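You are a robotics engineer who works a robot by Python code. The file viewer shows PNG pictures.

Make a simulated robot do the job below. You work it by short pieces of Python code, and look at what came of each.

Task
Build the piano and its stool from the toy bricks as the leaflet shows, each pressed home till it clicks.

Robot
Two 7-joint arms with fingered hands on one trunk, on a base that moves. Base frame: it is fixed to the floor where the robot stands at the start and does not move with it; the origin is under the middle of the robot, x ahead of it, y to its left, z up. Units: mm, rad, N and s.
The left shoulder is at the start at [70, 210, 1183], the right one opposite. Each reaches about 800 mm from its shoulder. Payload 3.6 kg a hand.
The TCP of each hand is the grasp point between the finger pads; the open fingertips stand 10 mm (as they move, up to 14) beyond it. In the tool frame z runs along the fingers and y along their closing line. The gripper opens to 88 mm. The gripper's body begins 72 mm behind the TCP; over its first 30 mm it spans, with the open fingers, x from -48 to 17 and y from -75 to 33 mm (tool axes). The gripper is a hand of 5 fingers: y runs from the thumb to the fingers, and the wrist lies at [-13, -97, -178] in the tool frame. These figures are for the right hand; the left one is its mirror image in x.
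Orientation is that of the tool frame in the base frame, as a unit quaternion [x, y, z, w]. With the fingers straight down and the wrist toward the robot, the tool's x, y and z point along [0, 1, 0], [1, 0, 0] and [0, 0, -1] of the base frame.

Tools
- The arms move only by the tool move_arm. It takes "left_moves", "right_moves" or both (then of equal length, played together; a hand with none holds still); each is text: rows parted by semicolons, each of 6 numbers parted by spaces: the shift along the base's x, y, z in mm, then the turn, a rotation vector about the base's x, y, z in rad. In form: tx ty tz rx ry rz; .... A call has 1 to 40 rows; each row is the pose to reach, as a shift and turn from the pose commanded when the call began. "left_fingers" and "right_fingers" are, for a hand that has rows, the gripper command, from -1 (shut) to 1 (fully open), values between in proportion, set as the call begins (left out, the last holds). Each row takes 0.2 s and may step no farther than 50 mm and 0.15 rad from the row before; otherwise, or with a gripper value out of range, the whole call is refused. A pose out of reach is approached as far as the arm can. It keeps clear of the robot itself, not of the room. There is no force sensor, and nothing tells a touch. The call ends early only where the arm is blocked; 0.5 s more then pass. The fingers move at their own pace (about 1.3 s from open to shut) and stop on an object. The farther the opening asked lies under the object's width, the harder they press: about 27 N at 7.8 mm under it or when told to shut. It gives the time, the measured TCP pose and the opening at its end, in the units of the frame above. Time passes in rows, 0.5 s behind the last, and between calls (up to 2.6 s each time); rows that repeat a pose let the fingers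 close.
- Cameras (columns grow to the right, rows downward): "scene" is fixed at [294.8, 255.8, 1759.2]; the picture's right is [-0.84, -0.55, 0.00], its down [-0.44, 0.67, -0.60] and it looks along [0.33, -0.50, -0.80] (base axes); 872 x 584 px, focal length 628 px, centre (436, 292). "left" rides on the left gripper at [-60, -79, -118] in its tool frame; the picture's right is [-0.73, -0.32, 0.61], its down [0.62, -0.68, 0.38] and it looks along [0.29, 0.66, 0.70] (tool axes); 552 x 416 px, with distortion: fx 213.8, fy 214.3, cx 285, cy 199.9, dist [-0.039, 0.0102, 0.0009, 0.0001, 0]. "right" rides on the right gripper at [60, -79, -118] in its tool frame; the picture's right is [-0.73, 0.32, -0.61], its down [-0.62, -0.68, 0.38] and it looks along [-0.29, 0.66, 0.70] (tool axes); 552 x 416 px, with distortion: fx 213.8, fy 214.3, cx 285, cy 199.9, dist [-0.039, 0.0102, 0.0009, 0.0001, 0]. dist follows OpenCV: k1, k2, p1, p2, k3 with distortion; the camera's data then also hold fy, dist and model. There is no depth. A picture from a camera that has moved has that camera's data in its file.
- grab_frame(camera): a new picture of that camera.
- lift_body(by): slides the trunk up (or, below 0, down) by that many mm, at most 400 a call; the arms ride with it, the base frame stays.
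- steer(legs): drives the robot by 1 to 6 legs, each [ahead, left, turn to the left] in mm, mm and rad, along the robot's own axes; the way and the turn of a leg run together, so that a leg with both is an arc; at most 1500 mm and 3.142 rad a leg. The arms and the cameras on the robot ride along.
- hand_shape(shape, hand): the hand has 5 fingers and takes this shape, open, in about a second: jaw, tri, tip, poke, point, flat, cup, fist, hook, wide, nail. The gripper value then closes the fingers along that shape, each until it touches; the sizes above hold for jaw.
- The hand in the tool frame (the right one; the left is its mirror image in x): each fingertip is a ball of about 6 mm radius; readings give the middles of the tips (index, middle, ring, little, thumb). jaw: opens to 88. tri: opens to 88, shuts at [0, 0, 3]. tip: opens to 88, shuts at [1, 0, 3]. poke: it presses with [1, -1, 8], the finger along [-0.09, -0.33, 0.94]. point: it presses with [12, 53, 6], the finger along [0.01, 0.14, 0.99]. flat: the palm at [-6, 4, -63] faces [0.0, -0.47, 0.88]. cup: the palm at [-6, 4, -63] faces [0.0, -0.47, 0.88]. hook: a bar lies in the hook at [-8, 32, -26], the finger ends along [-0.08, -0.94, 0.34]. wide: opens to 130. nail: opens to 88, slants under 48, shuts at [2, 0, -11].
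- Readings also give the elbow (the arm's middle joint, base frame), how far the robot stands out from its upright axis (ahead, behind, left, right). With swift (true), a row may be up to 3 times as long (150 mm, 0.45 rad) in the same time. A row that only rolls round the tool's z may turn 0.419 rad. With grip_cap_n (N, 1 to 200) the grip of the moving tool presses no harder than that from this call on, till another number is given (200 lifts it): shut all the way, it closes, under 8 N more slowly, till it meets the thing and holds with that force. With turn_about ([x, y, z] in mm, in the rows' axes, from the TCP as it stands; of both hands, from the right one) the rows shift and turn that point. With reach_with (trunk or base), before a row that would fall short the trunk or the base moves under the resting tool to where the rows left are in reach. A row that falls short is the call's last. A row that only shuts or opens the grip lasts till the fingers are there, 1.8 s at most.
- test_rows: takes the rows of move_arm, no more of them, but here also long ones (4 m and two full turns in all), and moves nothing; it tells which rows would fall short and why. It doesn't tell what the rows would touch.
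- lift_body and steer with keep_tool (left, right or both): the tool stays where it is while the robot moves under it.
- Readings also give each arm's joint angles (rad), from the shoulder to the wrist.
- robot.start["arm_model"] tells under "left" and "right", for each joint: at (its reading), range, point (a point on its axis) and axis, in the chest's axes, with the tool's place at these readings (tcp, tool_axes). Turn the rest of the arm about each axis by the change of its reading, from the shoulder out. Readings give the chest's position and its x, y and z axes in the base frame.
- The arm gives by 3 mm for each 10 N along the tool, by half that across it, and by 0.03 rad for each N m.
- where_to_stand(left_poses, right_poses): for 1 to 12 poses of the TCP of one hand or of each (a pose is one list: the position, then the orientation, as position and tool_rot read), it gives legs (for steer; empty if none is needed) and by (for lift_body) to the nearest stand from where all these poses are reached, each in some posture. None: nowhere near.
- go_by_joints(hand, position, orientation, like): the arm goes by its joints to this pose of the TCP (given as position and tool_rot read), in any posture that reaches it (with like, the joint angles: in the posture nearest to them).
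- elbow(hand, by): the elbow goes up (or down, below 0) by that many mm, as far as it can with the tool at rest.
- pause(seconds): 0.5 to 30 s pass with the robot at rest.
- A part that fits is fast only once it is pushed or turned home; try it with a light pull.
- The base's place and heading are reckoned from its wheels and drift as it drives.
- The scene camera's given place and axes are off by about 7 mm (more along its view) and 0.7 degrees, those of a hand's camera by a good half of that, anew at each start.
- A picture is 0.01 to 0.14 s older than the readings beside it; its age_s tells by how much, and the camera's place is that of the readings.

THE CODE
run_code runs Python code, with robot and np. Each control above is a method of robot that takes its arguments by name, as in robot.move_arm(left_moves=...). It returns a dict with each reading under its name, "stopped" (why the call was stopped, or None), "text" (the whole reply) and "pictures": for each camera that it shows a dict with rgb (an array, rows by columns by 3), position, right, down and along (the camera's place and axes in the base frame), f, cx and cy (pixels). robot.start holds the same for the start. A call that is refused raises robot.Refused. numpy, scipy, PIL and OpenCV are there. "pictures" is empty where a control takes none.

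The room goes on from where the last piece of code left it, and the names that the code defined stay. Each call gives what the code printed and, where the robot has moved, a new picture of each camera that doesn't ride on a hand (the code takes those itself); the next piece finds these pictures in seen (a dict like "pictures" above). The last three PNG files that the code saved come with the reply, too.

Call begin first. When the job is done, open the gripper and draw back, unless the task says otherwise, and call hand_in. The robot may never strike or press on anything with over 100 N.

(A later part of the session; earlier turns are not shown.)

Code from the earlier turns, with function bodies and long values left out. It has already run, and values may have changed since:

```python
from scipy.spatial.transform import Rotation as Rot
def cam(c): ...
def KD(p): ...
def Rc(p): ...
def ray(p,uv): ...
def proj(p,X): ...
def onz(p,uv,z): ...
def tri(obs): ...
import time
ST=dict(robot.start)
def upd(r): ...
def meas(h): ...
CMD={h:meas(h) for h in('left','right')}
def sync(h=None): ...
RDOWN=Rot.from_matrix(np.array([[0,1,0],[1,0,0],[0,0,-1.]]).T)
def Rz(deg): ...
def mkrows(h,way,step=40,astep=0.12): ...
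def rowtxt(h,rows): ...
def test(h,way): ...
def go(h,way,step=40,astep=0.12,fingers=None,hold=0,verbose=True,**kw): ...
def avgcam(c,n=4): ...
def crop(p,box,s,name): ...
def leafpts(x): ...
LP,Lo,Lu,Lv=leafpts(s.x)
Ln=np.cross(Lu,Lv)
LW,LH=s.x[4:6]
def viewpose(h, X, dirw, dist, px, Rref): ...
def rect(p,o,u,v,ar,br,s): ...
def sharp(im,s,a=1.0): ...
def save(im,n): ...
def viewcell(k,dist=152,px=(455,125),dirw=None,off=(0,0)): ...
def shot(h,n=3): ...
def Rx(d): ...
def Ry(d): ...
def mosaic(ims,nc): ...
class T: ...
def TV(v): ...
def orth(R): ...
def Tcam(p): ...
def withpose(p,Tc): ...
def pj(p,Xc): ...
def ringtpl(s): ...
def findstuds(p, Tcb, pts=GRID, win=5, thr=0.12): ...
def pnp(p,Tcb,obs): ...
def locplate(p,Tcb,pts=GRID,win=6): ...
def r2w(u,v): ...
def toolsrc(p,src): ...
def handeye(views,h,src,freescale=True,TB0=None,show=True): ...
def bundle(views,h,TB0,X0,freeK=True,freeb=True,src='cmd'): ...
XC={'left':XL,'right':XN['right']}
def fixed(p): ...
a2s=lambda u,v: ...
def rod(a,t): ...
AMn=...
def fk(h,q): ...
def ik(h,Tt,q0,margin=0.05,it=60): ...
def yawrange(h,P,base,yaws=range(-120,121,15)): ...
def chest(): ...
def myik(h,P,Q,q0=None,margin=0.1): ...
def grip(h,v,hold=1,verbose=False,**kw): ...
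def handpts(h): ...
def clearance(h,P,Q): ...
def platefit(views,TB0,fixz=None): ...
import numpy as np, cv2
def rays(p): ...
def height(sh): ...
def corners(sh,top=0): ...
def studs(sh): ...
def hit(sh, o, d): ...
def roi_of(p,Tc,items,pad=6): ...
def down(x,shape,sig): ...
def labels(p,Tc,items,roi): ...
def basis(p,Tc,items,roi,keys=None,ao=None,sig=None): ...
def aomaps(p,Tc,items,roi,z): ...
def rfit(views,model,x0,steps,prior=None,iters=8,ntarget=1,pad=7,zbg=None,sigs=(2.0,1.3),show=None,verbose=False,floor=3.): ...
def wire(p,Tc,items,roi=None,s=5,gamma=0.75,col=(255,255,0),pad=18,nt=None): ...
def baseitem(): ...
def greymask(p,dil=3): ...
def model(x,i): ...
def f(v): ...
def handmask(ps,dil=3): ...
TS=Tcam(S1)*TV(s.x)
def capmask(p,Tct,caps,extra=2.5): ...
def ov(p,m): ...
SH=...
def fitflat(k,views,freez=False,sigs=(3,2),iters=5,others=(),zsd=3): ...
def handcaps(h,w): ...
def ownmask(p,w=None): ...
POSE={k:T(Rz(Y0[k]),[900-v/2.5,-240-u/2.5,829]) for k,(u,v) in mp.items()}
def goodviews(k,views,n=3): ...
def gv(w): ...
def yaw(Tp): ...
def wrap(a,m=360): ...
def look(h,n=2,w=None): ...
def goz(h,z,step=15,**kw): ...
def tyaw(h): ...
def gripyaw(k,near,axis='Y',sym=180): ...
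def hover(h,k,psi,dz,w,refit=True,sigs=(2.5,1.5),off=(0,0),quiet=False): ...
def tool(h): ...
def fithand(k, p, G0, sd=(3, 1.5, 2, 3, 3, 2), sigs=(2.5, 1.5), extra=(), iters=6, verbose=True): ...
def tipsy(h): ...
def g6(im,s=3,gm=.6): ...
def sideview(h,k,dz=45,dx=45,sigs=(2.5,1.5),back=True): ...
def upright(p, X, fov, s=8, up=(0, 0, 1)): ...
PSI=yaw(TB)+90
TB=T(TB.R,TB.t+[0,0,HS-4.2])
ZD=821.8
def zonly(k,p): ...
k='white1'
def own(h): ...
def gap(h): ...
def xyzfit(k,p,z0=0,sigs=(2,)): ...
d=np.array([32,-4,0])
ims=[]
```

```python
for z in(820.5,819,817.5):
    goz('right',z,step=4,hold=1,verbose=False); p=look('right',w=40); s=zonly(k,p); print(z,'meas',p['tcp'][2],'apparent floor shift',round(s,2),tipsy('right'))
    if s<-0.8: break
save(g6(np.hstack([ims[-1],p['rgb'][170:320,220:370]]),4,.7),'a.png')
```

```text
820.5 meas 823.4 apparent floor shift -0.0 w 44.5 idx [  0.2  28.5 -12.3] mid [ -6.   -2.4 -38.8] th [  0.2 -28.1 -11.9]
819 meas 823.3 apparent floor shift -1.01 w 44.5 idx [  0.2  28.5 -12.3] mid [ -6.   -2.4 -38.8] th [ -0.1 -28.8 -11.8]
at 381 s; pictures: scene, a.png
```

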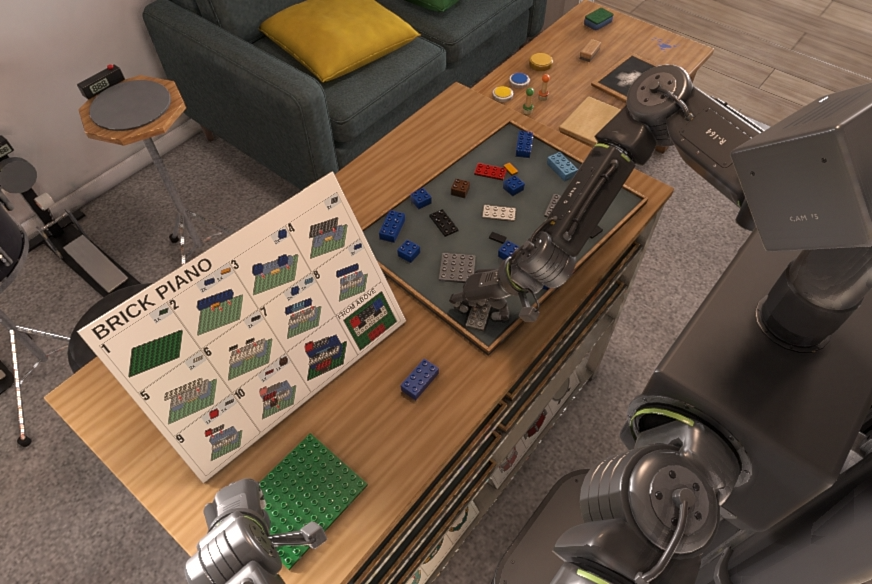

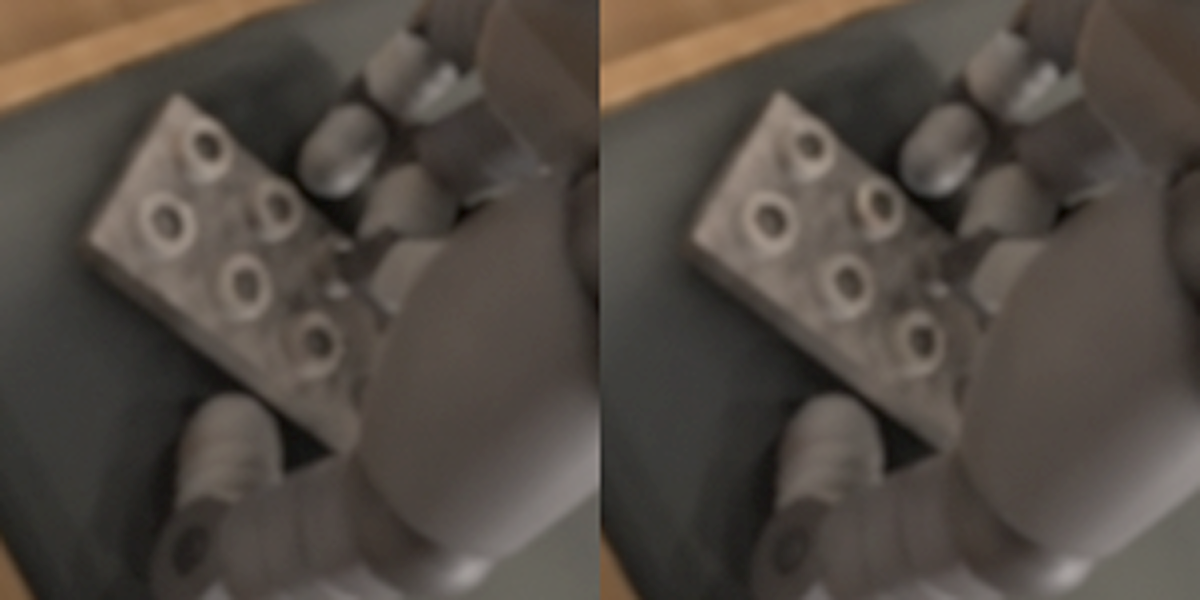

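```python
goz('right',821.8,hold=0,verbose=False); ims=[own('right')]
grip('right',-1,hold=3,grip_cap_n=5); print(tipsy('right')); ims.append(own('right'))
goz('right',832,step=5,hold=1,verbose=False); print(tipsy('right')); ims.append(own('right'))
save(g6(np.hstack(ims),3.3,.7),'a.png')
```

```text
w 22.1 idx [  1.6  15.5 -10. ] mid [ -6.   -2.4 -38.8] th [  0.9 -19.9 -11.5]
w 13.5 idx [  2.1  11.  -11.1] mid [ -6.4  -3.  -47.8] th [  2.1 -14.6 -12.3]
at 385 s; pictures: scene, a.png
```

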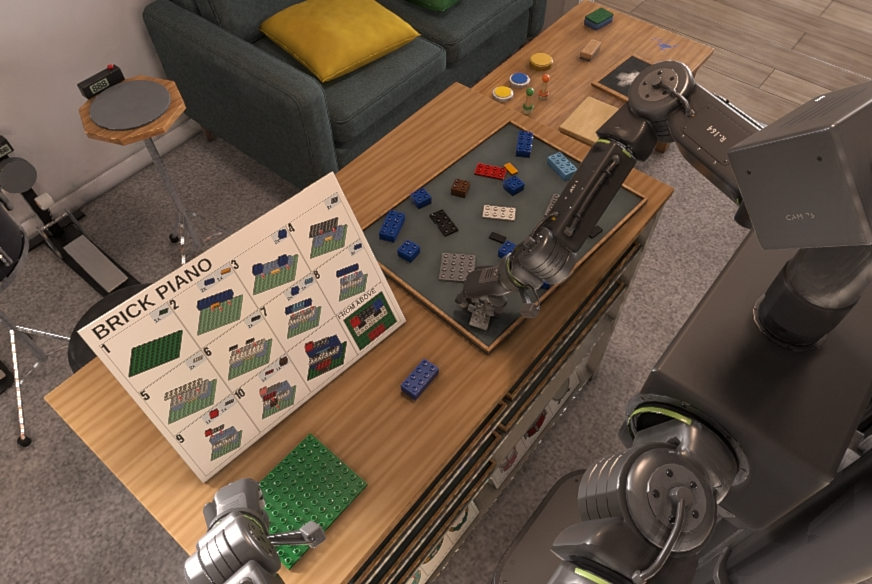

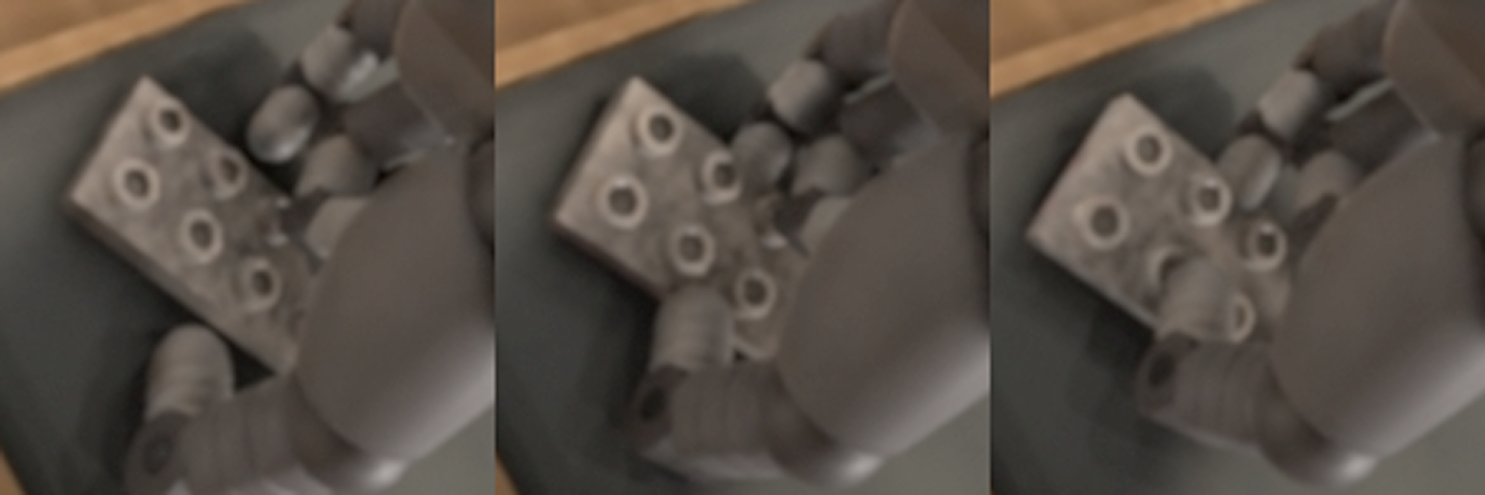

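```python
goz('right',845,step=5,hold=1,verbose=False); print(tipsy('right'))
p=look('right',3,w=14); S=avgcam('scene',3)
i1=g6(p['rgb'][160:330,210:380],4,.7); u=pj(S,TS.inv()(CMD['right'][0])).astype(int); i2=g6(S['rgb'][u[1]-45:u[1]+40,u[0]-40:u[0]+45],8,.7)
save(mosaic([i1,i2],2),'a.png')
```

```text
w 13.2 idx [  3.3  11.  -10.7] mid [ -6.4  -3.  -47.8] th [  2.2 -15.  -11.6]
at 386 s; pictures: scene, a.png
```

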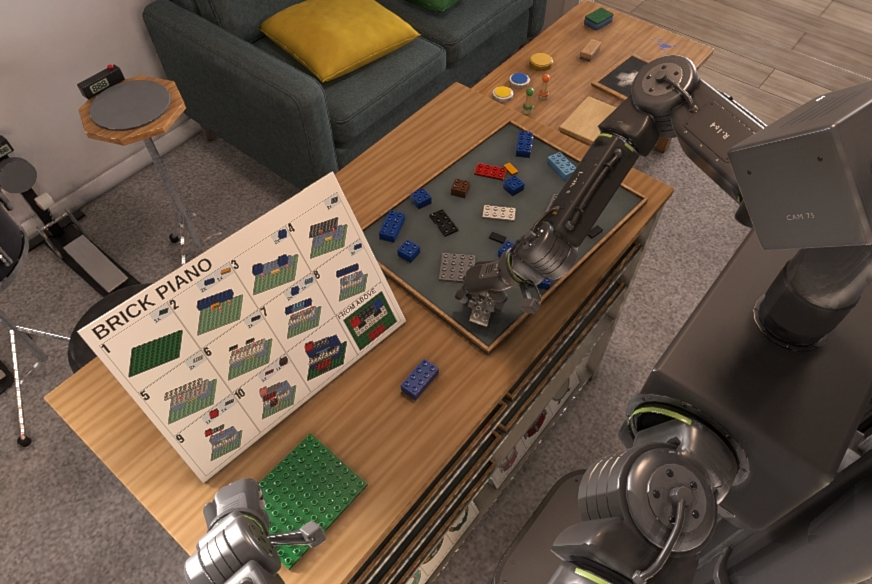

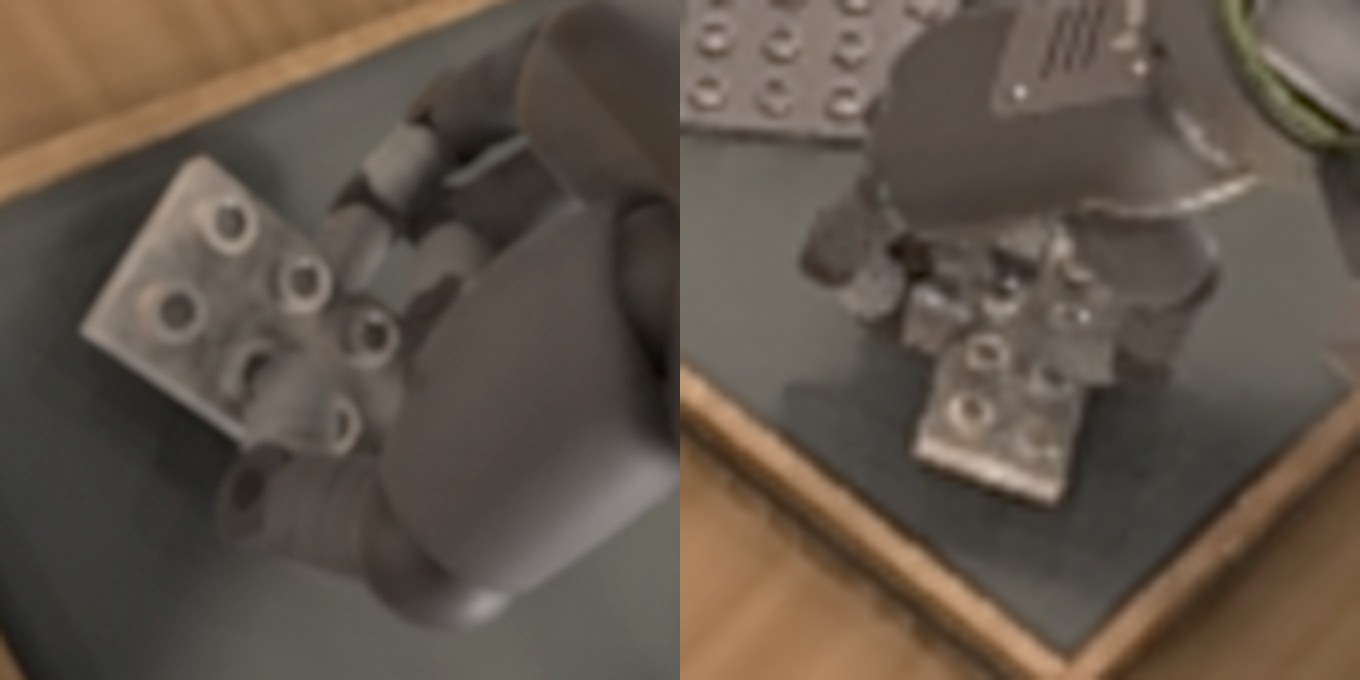

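```python
goz('right',890,step=8,verbose=False)
go('right',[((560,-200,890),Rz(5)*RDOWN),((560,-70,885),Rz(PSI)*RDOWN),((560,-70,850),None)],step=15,astep=0.06,hold=1)
def spheres(h,P,Q,w=30):
    sx=1 if h=='right' else -1; y=w/2+6
    S=[((0,-y,0),9),((0,y,0),14),((0,-y-6,-25),14),((-8*sx,y+10,-25),22),((-14*sx,25,-55),36),((-8*sx,-25,-55),30),((-12*sx,-15,-90),42),((-13*sx,-55,-130),42),((-13*sx,-97,-178),58),((60*sx,-79,-118),24),((35*sx,-85,-130),18)]
    return T(Q,P)(np.array([s[0] for s in S],float)),np.array([s[1] for s in S],float)
def armspheres(h,q):
    _,Pj,_=fk(h,q); Pj=chest()(Pj); a,b=Pj[3],Pj[5]
    return np.array([a+(b-a)*s for s in np.linspace(0,1,6)]),np.full(6,55.)
def allsph(h,P,Q,q=None,w=30):
    A,r=spheres(h,P,Q,w)
    if q is not None: B,s=armspheres(h,q); A=np.vstack([A,B]); r=np.r_[r,s]
    return A,r
def envclear(A,r,extra=()):
    W=A-Lo; a,b,n=W@Lu,W@Lv,W@Ln
    da=np.maximum(0,np.maximum(-25-a,a-LW)); db=np.maximum(0,b-LH); d=np.sqrt(da**2+db**2+np.maximum(n+5,0)**2)-r
    dz=A[:,2]-r-np.where(A[:,1]<-235,842,ZD); out=[d.min(),dz.min()]
    for Tp,hs in extra:
        Y=Tp.inv()(A); out.append((np.linalg.norm(np.maximum(np.abs(Y)-hs,0),axis=1)-r).min())
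    return min(out)
BUILDH=[5.]
def buildbox(): return [(TB*T(t=[80,64,0]),np.array([80,64,BUILDH[0]]))]
def planview(h,X,az,el,dist,others,n=4000,seed=0,minclr=22,top=25,extra=()):
    # az: direction from X to the camera (deg, base), el above horizontal; others: list of (A,r) sphere sets
    rs=np.random.RandomState(seed); C=[]; t,R=XC[h].t,XC[h].R
    for _ in range(n):
        a,e,D=np.radians(rs.uniform(*az)),np.radians(rs.uniform(*el)),rs.uniform(*dist)
        u,v=rs.uniform(70,230) if h=='right' else rs.uniform(350,490),rs.uniform(65,350)
        dw=-np.array([np.cos(a)*np.cos(e),np.sin(a)*np.cos(e),np.sin(e)]); dc=np.array([(u-285)/213.8,(v-199.9)/214.3,1]); k_=np.linalg.norm(dc); d=R@dc/k_
        ax=np.cross(d,dw); Q=Rot.from_rotvec(dw*rs.uniform(-np.pi,np.pi))*Rot.from_rotvec(ax/np.linalg.norm(ax)*np.arctan2(np.linalg.norm(ax),d@dw))
        if Q.apply([0,0,1])[2]>-0.2: continue
        P=X-dw*D-Q.apply(t); A,r=spheres(h,P,Q)
        if envclear(A,r,list(buildbox())+list(extra))<minclr: continue
        if any((np.linalg.norm(A[:,None]-B[None],axis=2)-r[:,None]-s[None]).min()<minclr for B,s in others): continue
        sh=chest()(AMn[h]['pt'][1])
        if np.linalg.norm(A[8]-sh)>575: continue
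        C.append((D/k_**1.3,P,Q,(round(np.degrees(a)),round(np.degrees(e)),round(D),round(u),round(v))))
    C.sort(key=lambda c:c[0]); out=[]
    for c in C[:200]:
        q=myik(h,c[1],c[2],margin=0.15)
        if q is None: continue
        A,r=allsph(h,c[1],c[2],q)
        if envclear(A,r)<minclr or any((np.linalg.norm(A[:,None]-B[None],axis=2)-r[:,None]-s[None]).min()<minclr for B,s in others): continue
        out.append(c+(q,))
        if len(out)>=3: break
    return out
def cursph(h): return allsph(h,*CMD[h],q=np.array(ST[h+'_joint angles']),w=max(30,ST[h+'_grip_width']))
t0=time.time(); vv=planview('left',np.array([560,-70,830.]),(76,90),(12,25),(110,220),[allsph('right',np.array([560,-70,815.]),CMD['right'][1],w=60),cursph('right')],n=12000)
for c in vv: print(round(c[0]),c[1],c[2].as_matrix()[:,1:].T.ravel(),c[3],c[4])
print(time.time()-t0)
```

```text
right at [560.5 -69.7 849.2] err [ 0.5  0.3 -0.8] rot err [ 0.08 -0.09  0.14] w 12.4 t 391.8
87 [680.39 -45.22 869.13] [-0.   -0.82  0.57  0.5  -0.49 -0.71] (85, 23, 144, 475, 73) [ 0.83  1.14 -1.39  1.63  0.02  0.52  0.58]
102 [665.25 -35.12 925.26] [-0.34 -0.78  0.53  0.64 -0.6  -0.48] (85, 24, 173, 484, 65) [ 0.4   1.15 -0.8   1.69 -0.22  0.74  0.43]
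103 [662.57 -37.34 918.03] [-0.34 -0.74  0.58  0.61 -0.64 -0.47] (85, 21, 168, 479, 79) [ 0.38  1.11 -0.77  1.64 -0.23  0.81  0.46]
4.9630820751190186
at 392 s; pictures: scene
```

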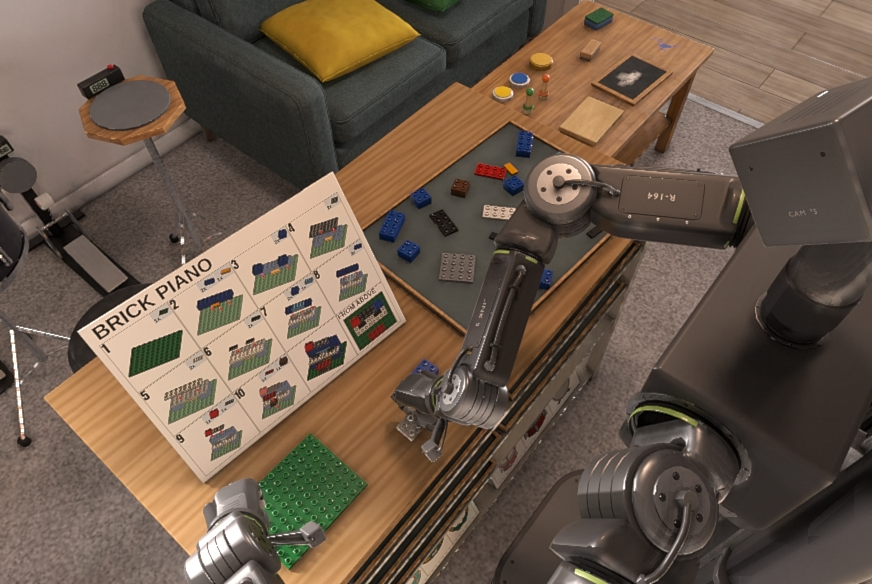

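```python
P,Q=vv[0][1:3]; LSIDE=(P,Q)
way=[((670,90,930),Q),(P+[0,20,15],Q),(P,Q)]; print(test('left',way)[:200])
go('left',way,step=25,hold=2); print(ST['left_elbow'],ST['left_joint angles'])
pl=look('left',4); X=CMD['right'][0]+[0,0,8]; save(g6(upright(pl,X,50,11),1,.7),'a.png')
```

```text
left hand would fall short: row 1, 2, 3 (row 1: joint 5 at its end (1 is at the shoulder); short by 40.0 mm and 0.419 rad; another posture of the arm reaches the last pose; with reach_with the robot l
left at [651.8 124.5 934.3] err [-28.59 169.72  65.17] rot err [ 5.44 15.22 17.02] w 29.9 t 394.3
[290.5, 303.9, 1169.3] [2.091, 1.602, -2.513, 1.758, 2.847, -0.564, -1.894]
at 394 s; pictures: scene, a.png
```

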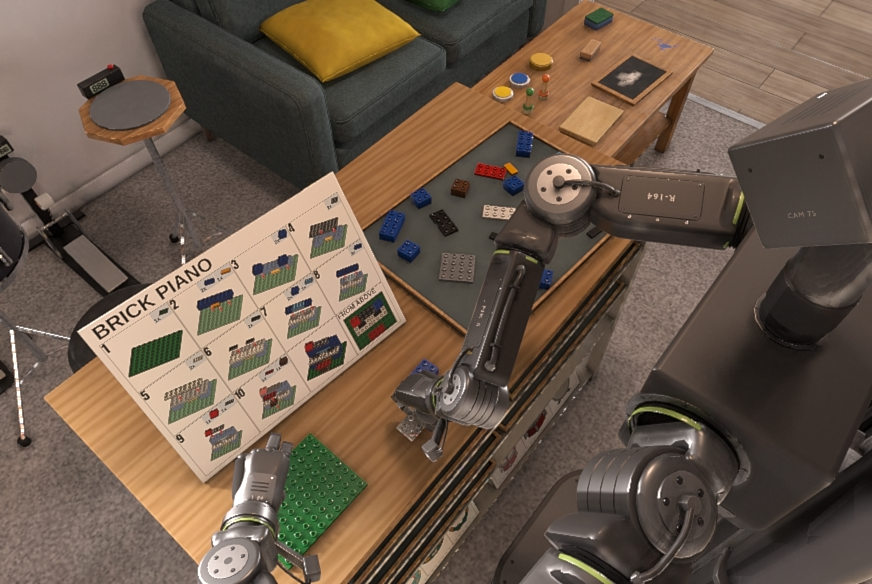

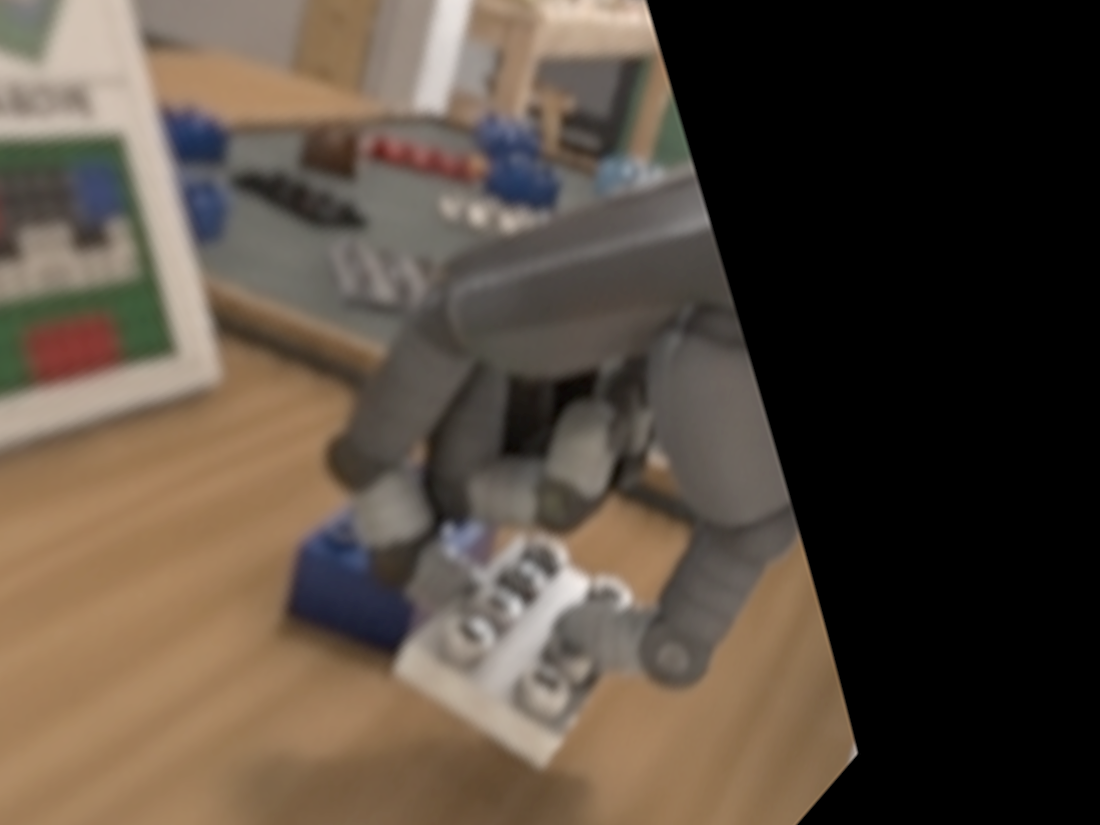

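```python
_go=go
def go(h,way,check=True,**kw):
    if check:
        rows=mkrows(h,way,1e5,1.5)
        if any(np.linalg.norm(p-CMD[h][0])>25 or (r*CMD[h][1].inv()).magnitude()>0.1 for p,r in rows):
            t=test(h,way)
            if not t.startswith('every'): raise RuntimeError(t[:500])
    r=_go(h,way,**kw); p,q=meas(h); e=p-CMD[h][0]
    if np.linalg.norm(e[:2])>6 or abs(e[2])>25 or (q*CMD[h][1].inv()).magnitude()>0.06: print('!! large error',h,e,r['text'][:300])
    return r
print(ST['text'][:700])
sync('left'); go('left',[(CMD['left'][0]+[-40,20,80],None)],check=False,hold=1)
def byjoints(h,P,Q,like):
    r=upd(robot.go_by_joints(hand=h,position=[float(v) for v in P],orientation=[float(v) for v in Q.as_quat()],like=[float(v) for v in like])); CMD[h]=(np.array(P,float),Q)
    print(h,'at',meas(h)[0],ST[h+'_joint angles'],r['stopped']); return r
P1=np.array([640,170,1010.]); q=myik('left',P1,Q,q0=vv[0][4]); print(q)
```

```text
clock: 394.3
left_position: [651.8, 124.5, 934.3]
left_tool_rot: [0.938, 0.237, 0.166, 0.191]
left_grip_width: 29.9
left_shape: tri
left_fingertips: [[-7.3, 21.4, 3.2], [6.2, 20.0, 3.3], [20.6, -5.9, -46.7], [31.9, -6.5, -51.5], [0.4, -22.5, 2.7]]
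left_joint angles: [2.091, 1.602, -2.513, 1.758, 2.847, -0.564, -1.894]
left_elbow: [290.5, 303.9, 1169.3]
left hand out of reach, approached as far as the arm can: row 7 (row 7: joint 3, 5 at its end (1 is at the shoulder); short by 6.0 mm and 0.052 rad)
right_position: [560.5, -70.0, 850.6]
right_tool_rot: [0.746, 0.666, 0.001, 0.0]
right_grip_width: 12.4
right_shape: nail
right_fingertips: [[1.8, 11.4, -9.8], [-6.4, -3.0, -47.8], [-21.1, -4.3, -
left at [ 611.5  145.9 1014.2] err [-0.3  1.4 -0.1] rot err [0.09 0.05 0.13] w 29.9 t 395.3
[ 1.    1.61 -1.35  1.51 -0.05  1.1   0.86]
at 395 s; pictures: scene
```

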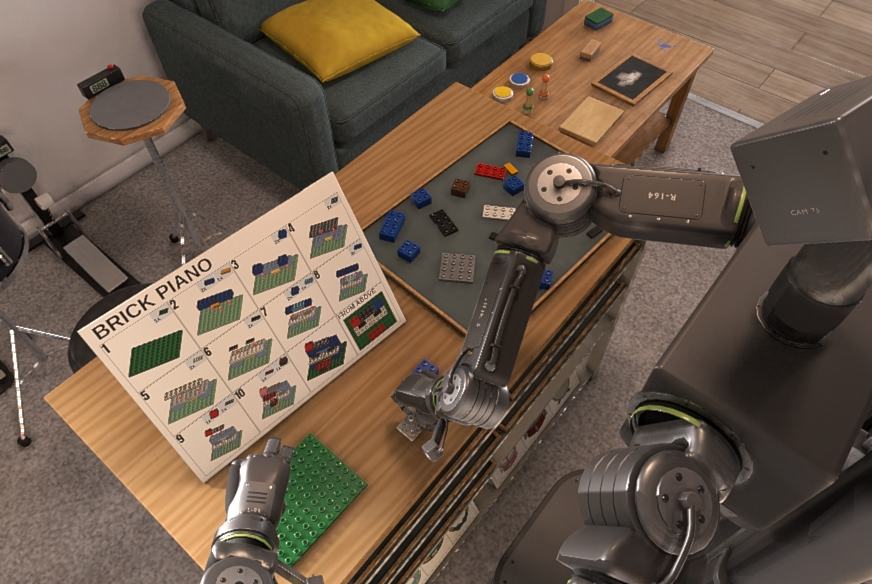

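```python
def jointpath_clear(h,q1):
    q0=np.array(ST[h+'_joint angles']); o='right' if h=='left' else 'left'; B,s=cursph(o); m=[]
    for a in np.linspace(0,1,15):
        q=q0+(q1-q0)*a; Tt=chest()*fk(h,q)[0]; A,r=allsph(h,Tt.t,Tt.q,q)
        m.append((envclear(A,r,buildbox()),(np.linalg.norm(A[:,None]-B[None],axis=2)-r[:,None]-s[None]).min()))
    return np.min(m,0)
P1=np.array([620,190,1020.]); q=myik('left',P1,Q,q0=vv[0][4]); c_=jointpath_clear('left',q); print(q,c_)
if c_.min()>50:
    byjoints('left',P1,Q,q); print(ST['left_elbow'])
    go('left',[((670,60,920),Q),(P+[0,20,15],Q),(P,Q)],step=25,hold=2); print(ST['left_elbow'],ST['left_joint angles'])
    pl=look('left',4); save(g6(upright(pl,X,50,11),1,.7),'a.png')
```

```text
[ 0.97  1.68 -1.33  1.51 -0.02  1.16  0.84] [153.14 155.45]
left at [ 620.5  190.5 1020.4] [1.098, 1.676, -1.466, 1.504, -0.031, 1.168, 0.831] None
[267.4, 311.1, 1200.8]
left at [679.9 -46.2 869.1] err [-0.49 -0.98 -0.03] rot err [ 0.15  0.07 -0.15] w 29.9 t 401.1
[388.9, 254.9, 1107.2] [0.908, 1.14, -1.515, 1.616, 0.148, 0.534, 0.468]
at 401 s; pictures: scene, a.png
```

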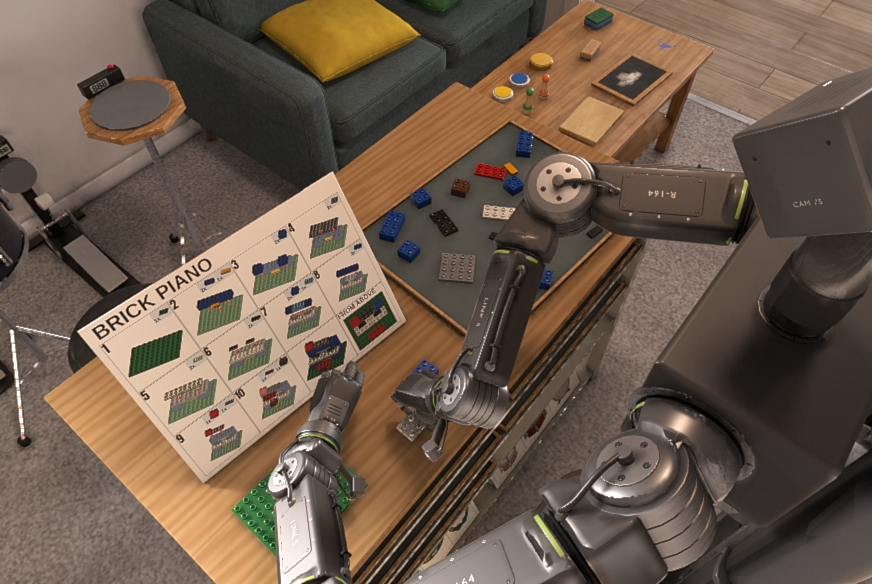

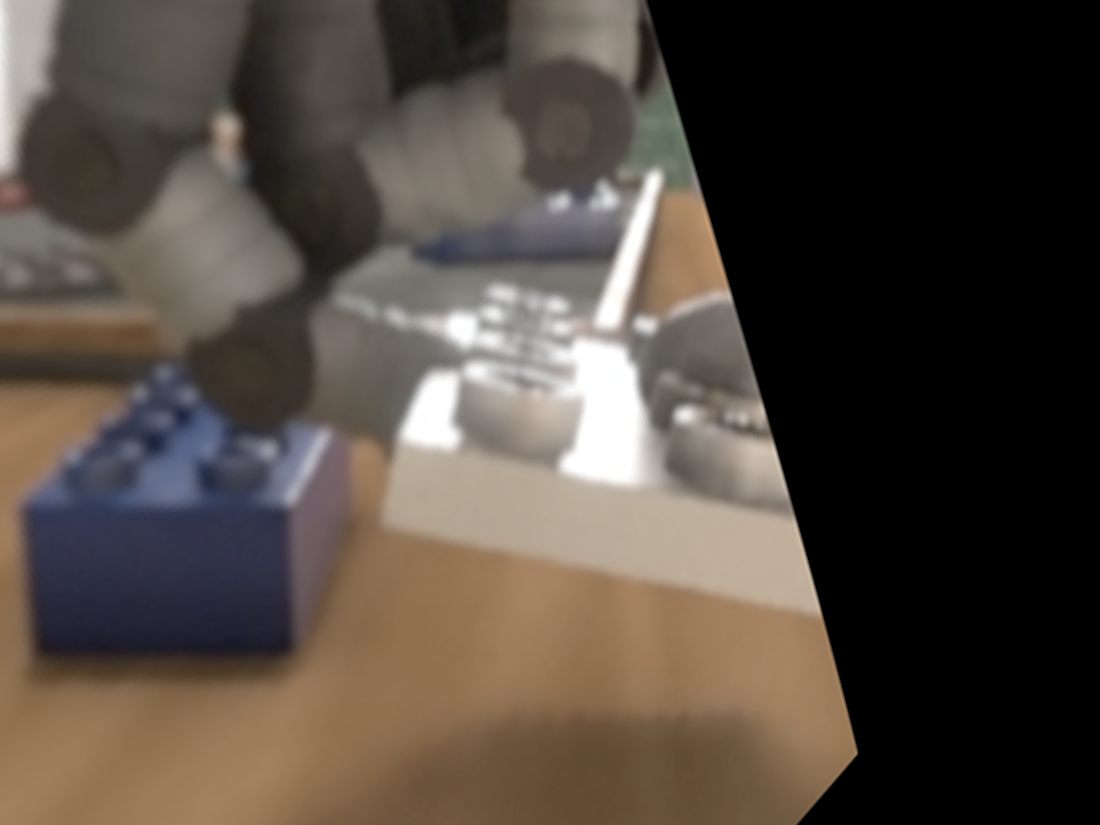

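```python
def side(X,fov=42,s=6,n=2): return g6(upright(look('left',n),X,fov,s),1,.7)
X=np.array([572,-70,832.])
go('right',[((572,-70,835),None),((572,-70,823),None)],step=5,hold=1); ims=[side(X)]
goz('right',819,step=2,hold=1); ims.append(side(X))
grip('right',gv(42),hold=3); ims.append(side(X)); print(tipsy('right'))
for z in(817,815.5,814):
    goz('right',z,step=2,hold=1); ims.append(side(X))
save(mosaic(ims,3),'a.png')
```

```text
right at [572.1 -69.6 822.2] err [ 0.1  0.4 -0.8] rot err [ 0.08 -0.09  0.14] w 12.4 t 402.9
right at [572.4 -71.  818.5] err [ 0.4 -1.  -0.5] rot err [ 0.08 -0.09  0.14] w 12.6 t 403.6
w 44.2 idx [  0.7  26.6 -10.7] mid [ -6.7  -3.7 -40.6] th [  0.9 -30.3 -11.2]
right at [571.1 -69.3 819.1] err [-0.9  0.7  2.1] rot err [ 0.01  0.16 -0.02] w 43.8 t 406.9
right at [572.1 -68.1 819.2] err [0.1 1.9 3.7] rot err [ 0.1   0.4  -0.02] w 44.0 t 407.5
right at [571.9 -67.9 819.1] err [-0.1  2.1  5.1] rot err [ 0.03  0.49 -0.02] w 43.7 t 408.0
at 408 s; pictures: scene, a.png
```

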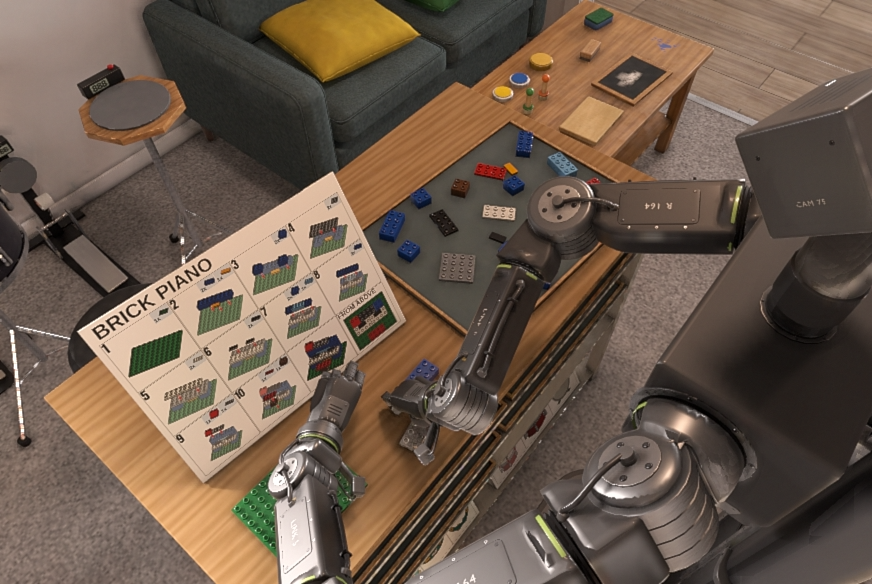

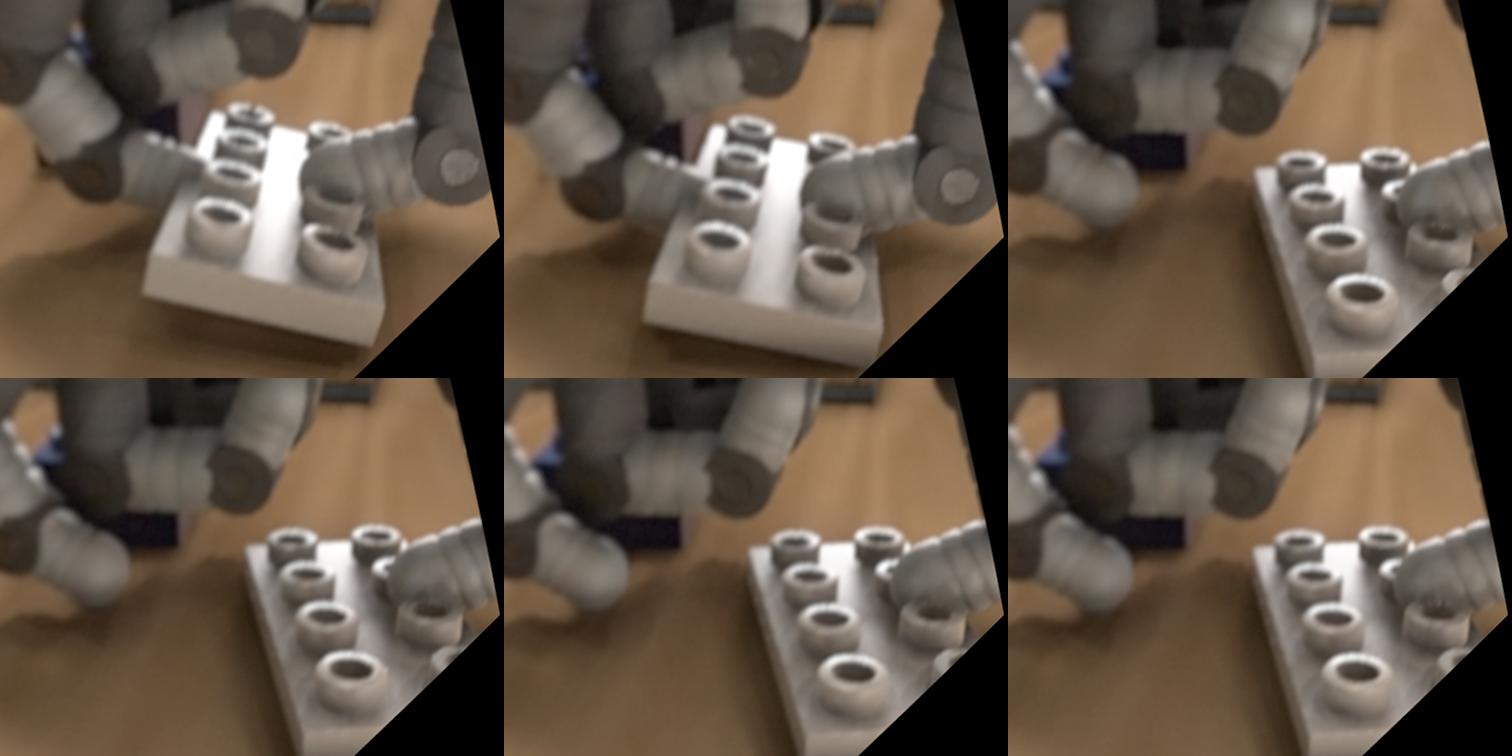

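```python
goz('right',860,step=5,hold=1,verbose=False)
upd(robot.hand_shape(shape='tri',hand='right')); grip('right',gv(31),hold=2)
POSE[k]=T(Rz(PSI-90),[556,-70,ZD]); go('right',[((575,-115,875),None)],hold=1,verbose=False)
pr=look('right',3); fitflat(k,[pr],True,sigs=(4,3,3,1.5)); pl=look('left',3)
i1=wire(pr,pr['Tc'],[(SH[k],POSE[k])],s=4,pad=10); i2=wire(pl,pl['Tc'],[(SH[k],POSE[k])],s=4,pad=25)
save(mosaic([i1,i2],2),'b.png')
go('right',[((603,-70,865),None)],hold=1,verbose=False); ims=[]; X=np.array([600,-70,828.])
for z in(836,832,830.5,829,827.5,826):
    goz('right',z,step=8,hold=1); pl=look('left',2); im=g6(upright(pl,X,36,7),1,.7)
    Tc=pl['Tc']; d=X-Tc.t; D=np.linalg.norm(d); d/=D; u=np.cross(d,[0,0,1]); u/=np.linalg.norm(u); v=np.cross(u,d)
    for t in ([7.3,21.3,3.1],[0,-21.6,2.2]):
        W=tool('right')(t)-Tc.t; s_=D/(W@d); cv2.circle(im,(int((36+W@u*s_)*7),int((27-W@v*s_)*7)),int(6*7*s_),(0,255,0),1)
    ims.append(im)
goz('right',850,verbose=False); save(mosaic(ims,3),'a.png')
```

```text
white1 T(t=[565.2  -81.36 816.68], ypr=[-107.91    0.      0.  ]) d [  9.2  -11.36 -11.28  -5.12] sd [0.25 0.22 0.31 0.76] rms [10.7]
right at [603.1 -69.7 835.9] err [ 0.1  0.3 -0.1] rot err [-0.08  0.09  0.14] w 32.0 t 416.8
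right at [602.8 -69.9 831.4] err [-0.2  0.1 -0.6] rot err [-0.08  0.09 -0.02] w 32.0 t 417.5
right at [603.6 -70.2 829.3] err [ 0.6 -0.2 -1.2] rot err [-0.08  0.09  0.14] w 32.0 t 418.1
right at [603.6 -69.9 829.1] err [0.6 0.1 0.1] rot err [0.09 0.08 0.14] w 32.0 t 418.6
right at [603.5 -70.  829. ] err [0.5 0.  1.5] rot err [0.01 0.16 0.14] w 32.6 t 419.4
right at [603.9 -70.1 829.2] err [ 0.9 -0.1  3.2] rot err [ 0.23 -0.26  0.14] w 31.0 t 420.3
at 421 s; pictures: scene, b.png, a.png
```

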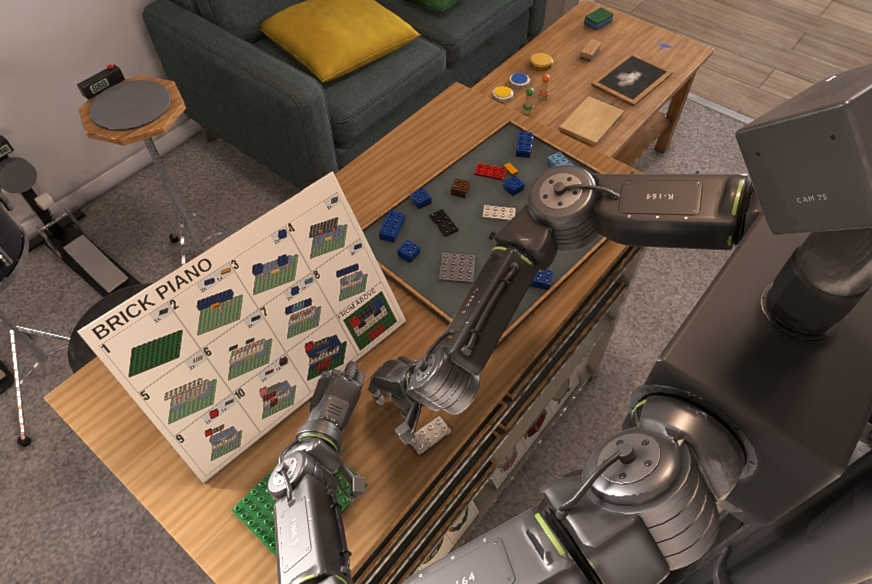

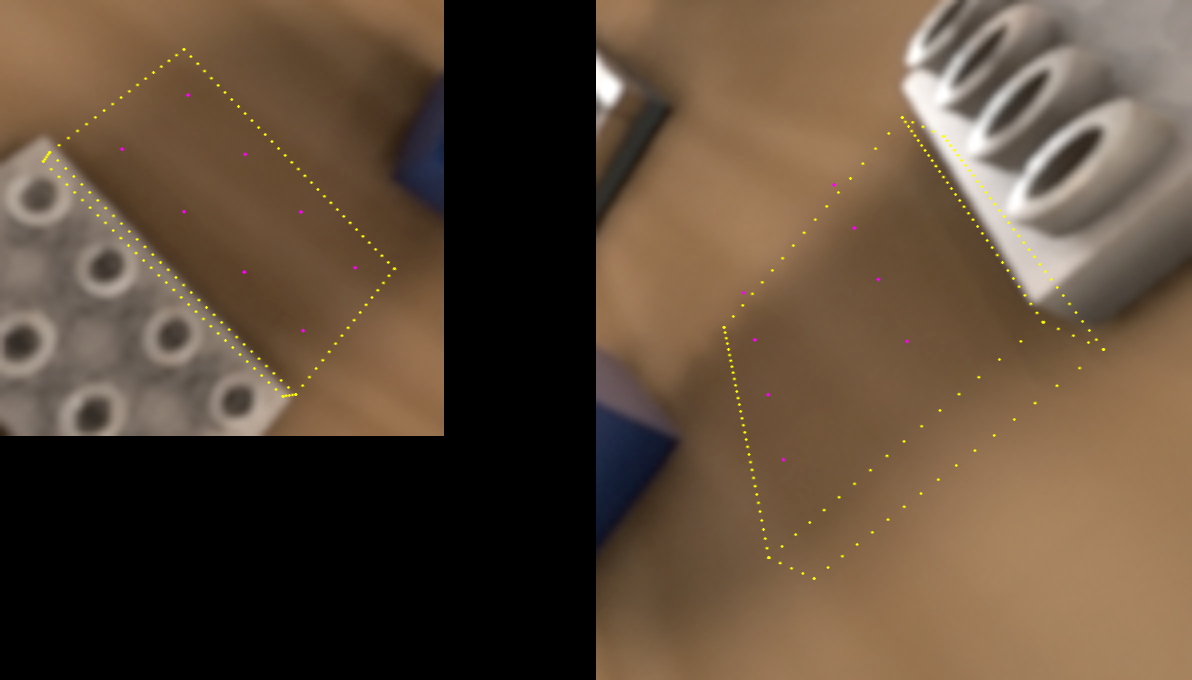

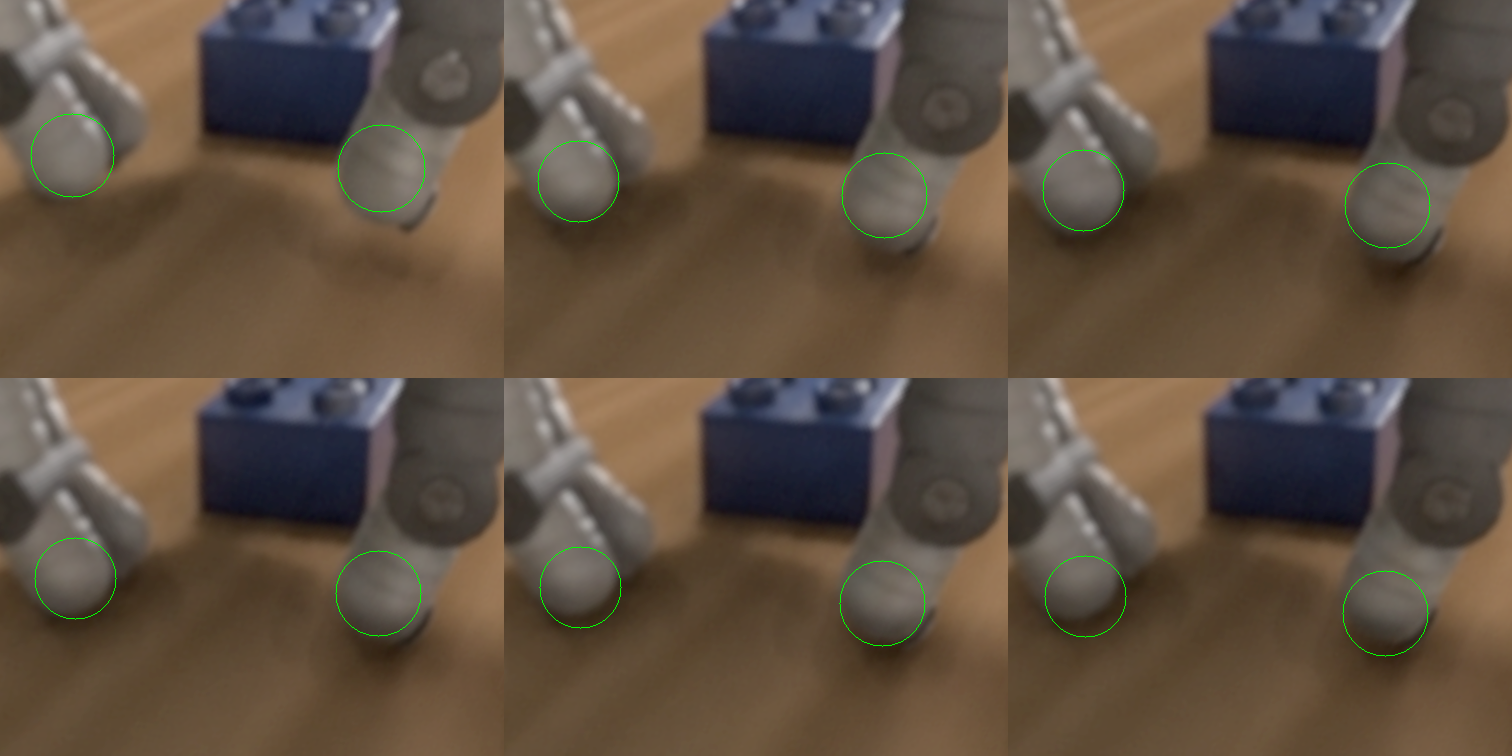

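```python
POSE[k]=T(Rz(-108),[535,-73,ZD]); fitflat(k,[pr],True,sigs=(4,3,3,1.5),zsd=1)
goz('right',862,verbose=False); upd(robot.hand_shape(shape='nail',hand='right')); grip('right',gv(43),hold=2,grip_cap_n=2)
psi=gripyaw(k,0); go('right',[(np.r_[POSE[k].t[:2],845],Rz(psi)*RDOWN),(np.r_[POSE[k].t[:2],820],None)],step=12,verbose=False)
goz('right',814.2,step=3,hold=1); ims=[own('right')]
grip('right',gv(28),hold=4,grip_cap_n=2); print(tipsy('right')); ims.append(own('right'))
goz('right',822,step=3,hold=1); print(tipsy('right')); ims.append(own('right'))
save(g6(np.hstack(ims),3.3,.7),'a.png')
```

```text
white1 T(t=[534.18 -68.6  824.34], ypr=[-109.53    0.      0.  ]) d [-0.82  4.4  -1.53  2.54] sd [0.07 0.06 0.12 0.32] rms [14.2]
Traceback (most recent call last):
  File "code74", line 4, in <module>
    psi=gripyaw(k,0); go('right',[(np.r_[POSE[k].t[:2],845],Rz(psi)*RDOWN),(np.r_[POSE[k].t[:2],820],None)],step=12,verbose=False)
                      ~~^^^^^^^^^^^^^^^^^^^^^^^^^^^^^^^^^^^^^^^^^^^^^^^^^^^^^^^^^^^^^^^^^^^^^^^^^^^^^^^^^^^^^^^^^^^^^^^^^^^^^^^^^^
  File "code70", line 8, in go
    if not t.startswith('every'): raise RuntimeError(t[:500])
                                  ^^^^^^^^^^^^^^^^^^^^^^^^^^^
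RuntimeError: right hand would fall short: row 1, 2 (row 1: joint 2, 6 at its end (1 is at the shoulder); short by 9.0 mm and 0.035 rad; the last pose is in reach with the trunk moved by -400.0 mm; with reach_with the robot looks for a place from which the rows are in reach)
right fingertips at the last pose, as now bent (base frame): [[561.0, -78.0, 831.0], [529.0, -75.0, 859.0], [522.0, -86.0, 866.0], [517.0, -95.0, 872.0], [507.0, -58.0, 831.0]]
at 425 s; pictures: scene
```

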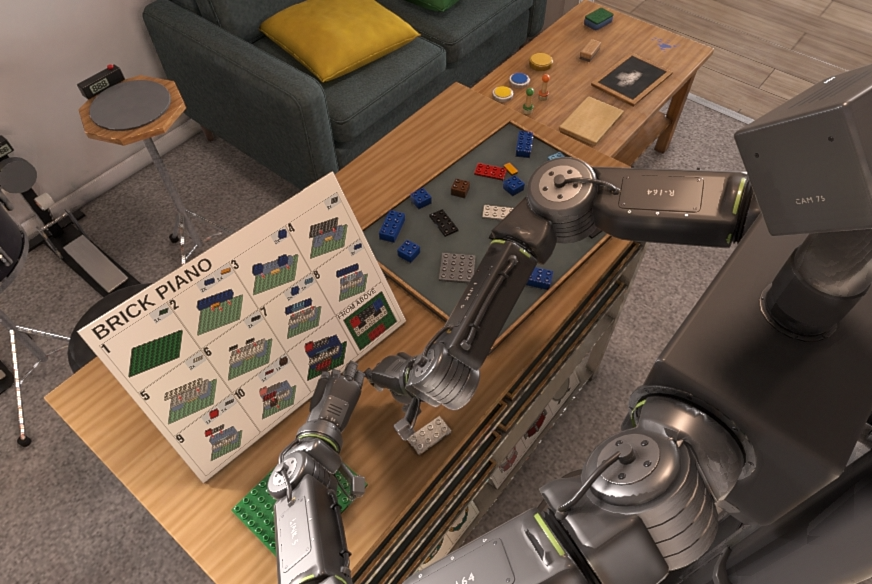

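```python
upd(robot.hand_shape(shape='tri',hand='right')); grip('right',gv(48),hold=2,grip_cap_n=2)
go('right',[(np.r_[POSE[k].t[:2],848],Rz(0)*RDOWN),(np.r_[POSE[k].t[:2],829.6],None)],step=12,hold=1)
grip('right',gv(32),hold=3)
go('right',[((580,-72,829.6),Rz(PSI)*RDOWN)],step=5,hold=1); grip('right',gv(44),hold=2)
POSE[k]=T(Rz(PSI-90),[579,-72,ZD]); p=sideview('right',k,sigs=(3,3,1.5)); 
pl=look('left',3); save(mosaic([wire(p,p['Tc'],[(SH[k],POSE[k])],s=4,pad=10),wire(pl,pl['Tc'],[(SH[k],POSE[k])],s=4,pad=10)],2),'a.png')
```

```text
right at [533.5 -68.5 830.2] err [-0.68  0.1   0.6 ] rot err [-0.08 -0.08 -0.16] w 48.6 t 429.8
right at [580.2 -72.2 829.9] err [ 0.2 -0.2  0.3] rot err [-0.15  0.17 -0.18] w 31.8 t 433.6
white1 T(t=[578.5  -72.15 821.8 ], ypr=[-107.28    0.      0.  ]) d [ -0.5   -0.15 -10.65] sd [0.09 0.09 0.18] rms [13.1]
at 438 s; pictures: scene, a.png
```

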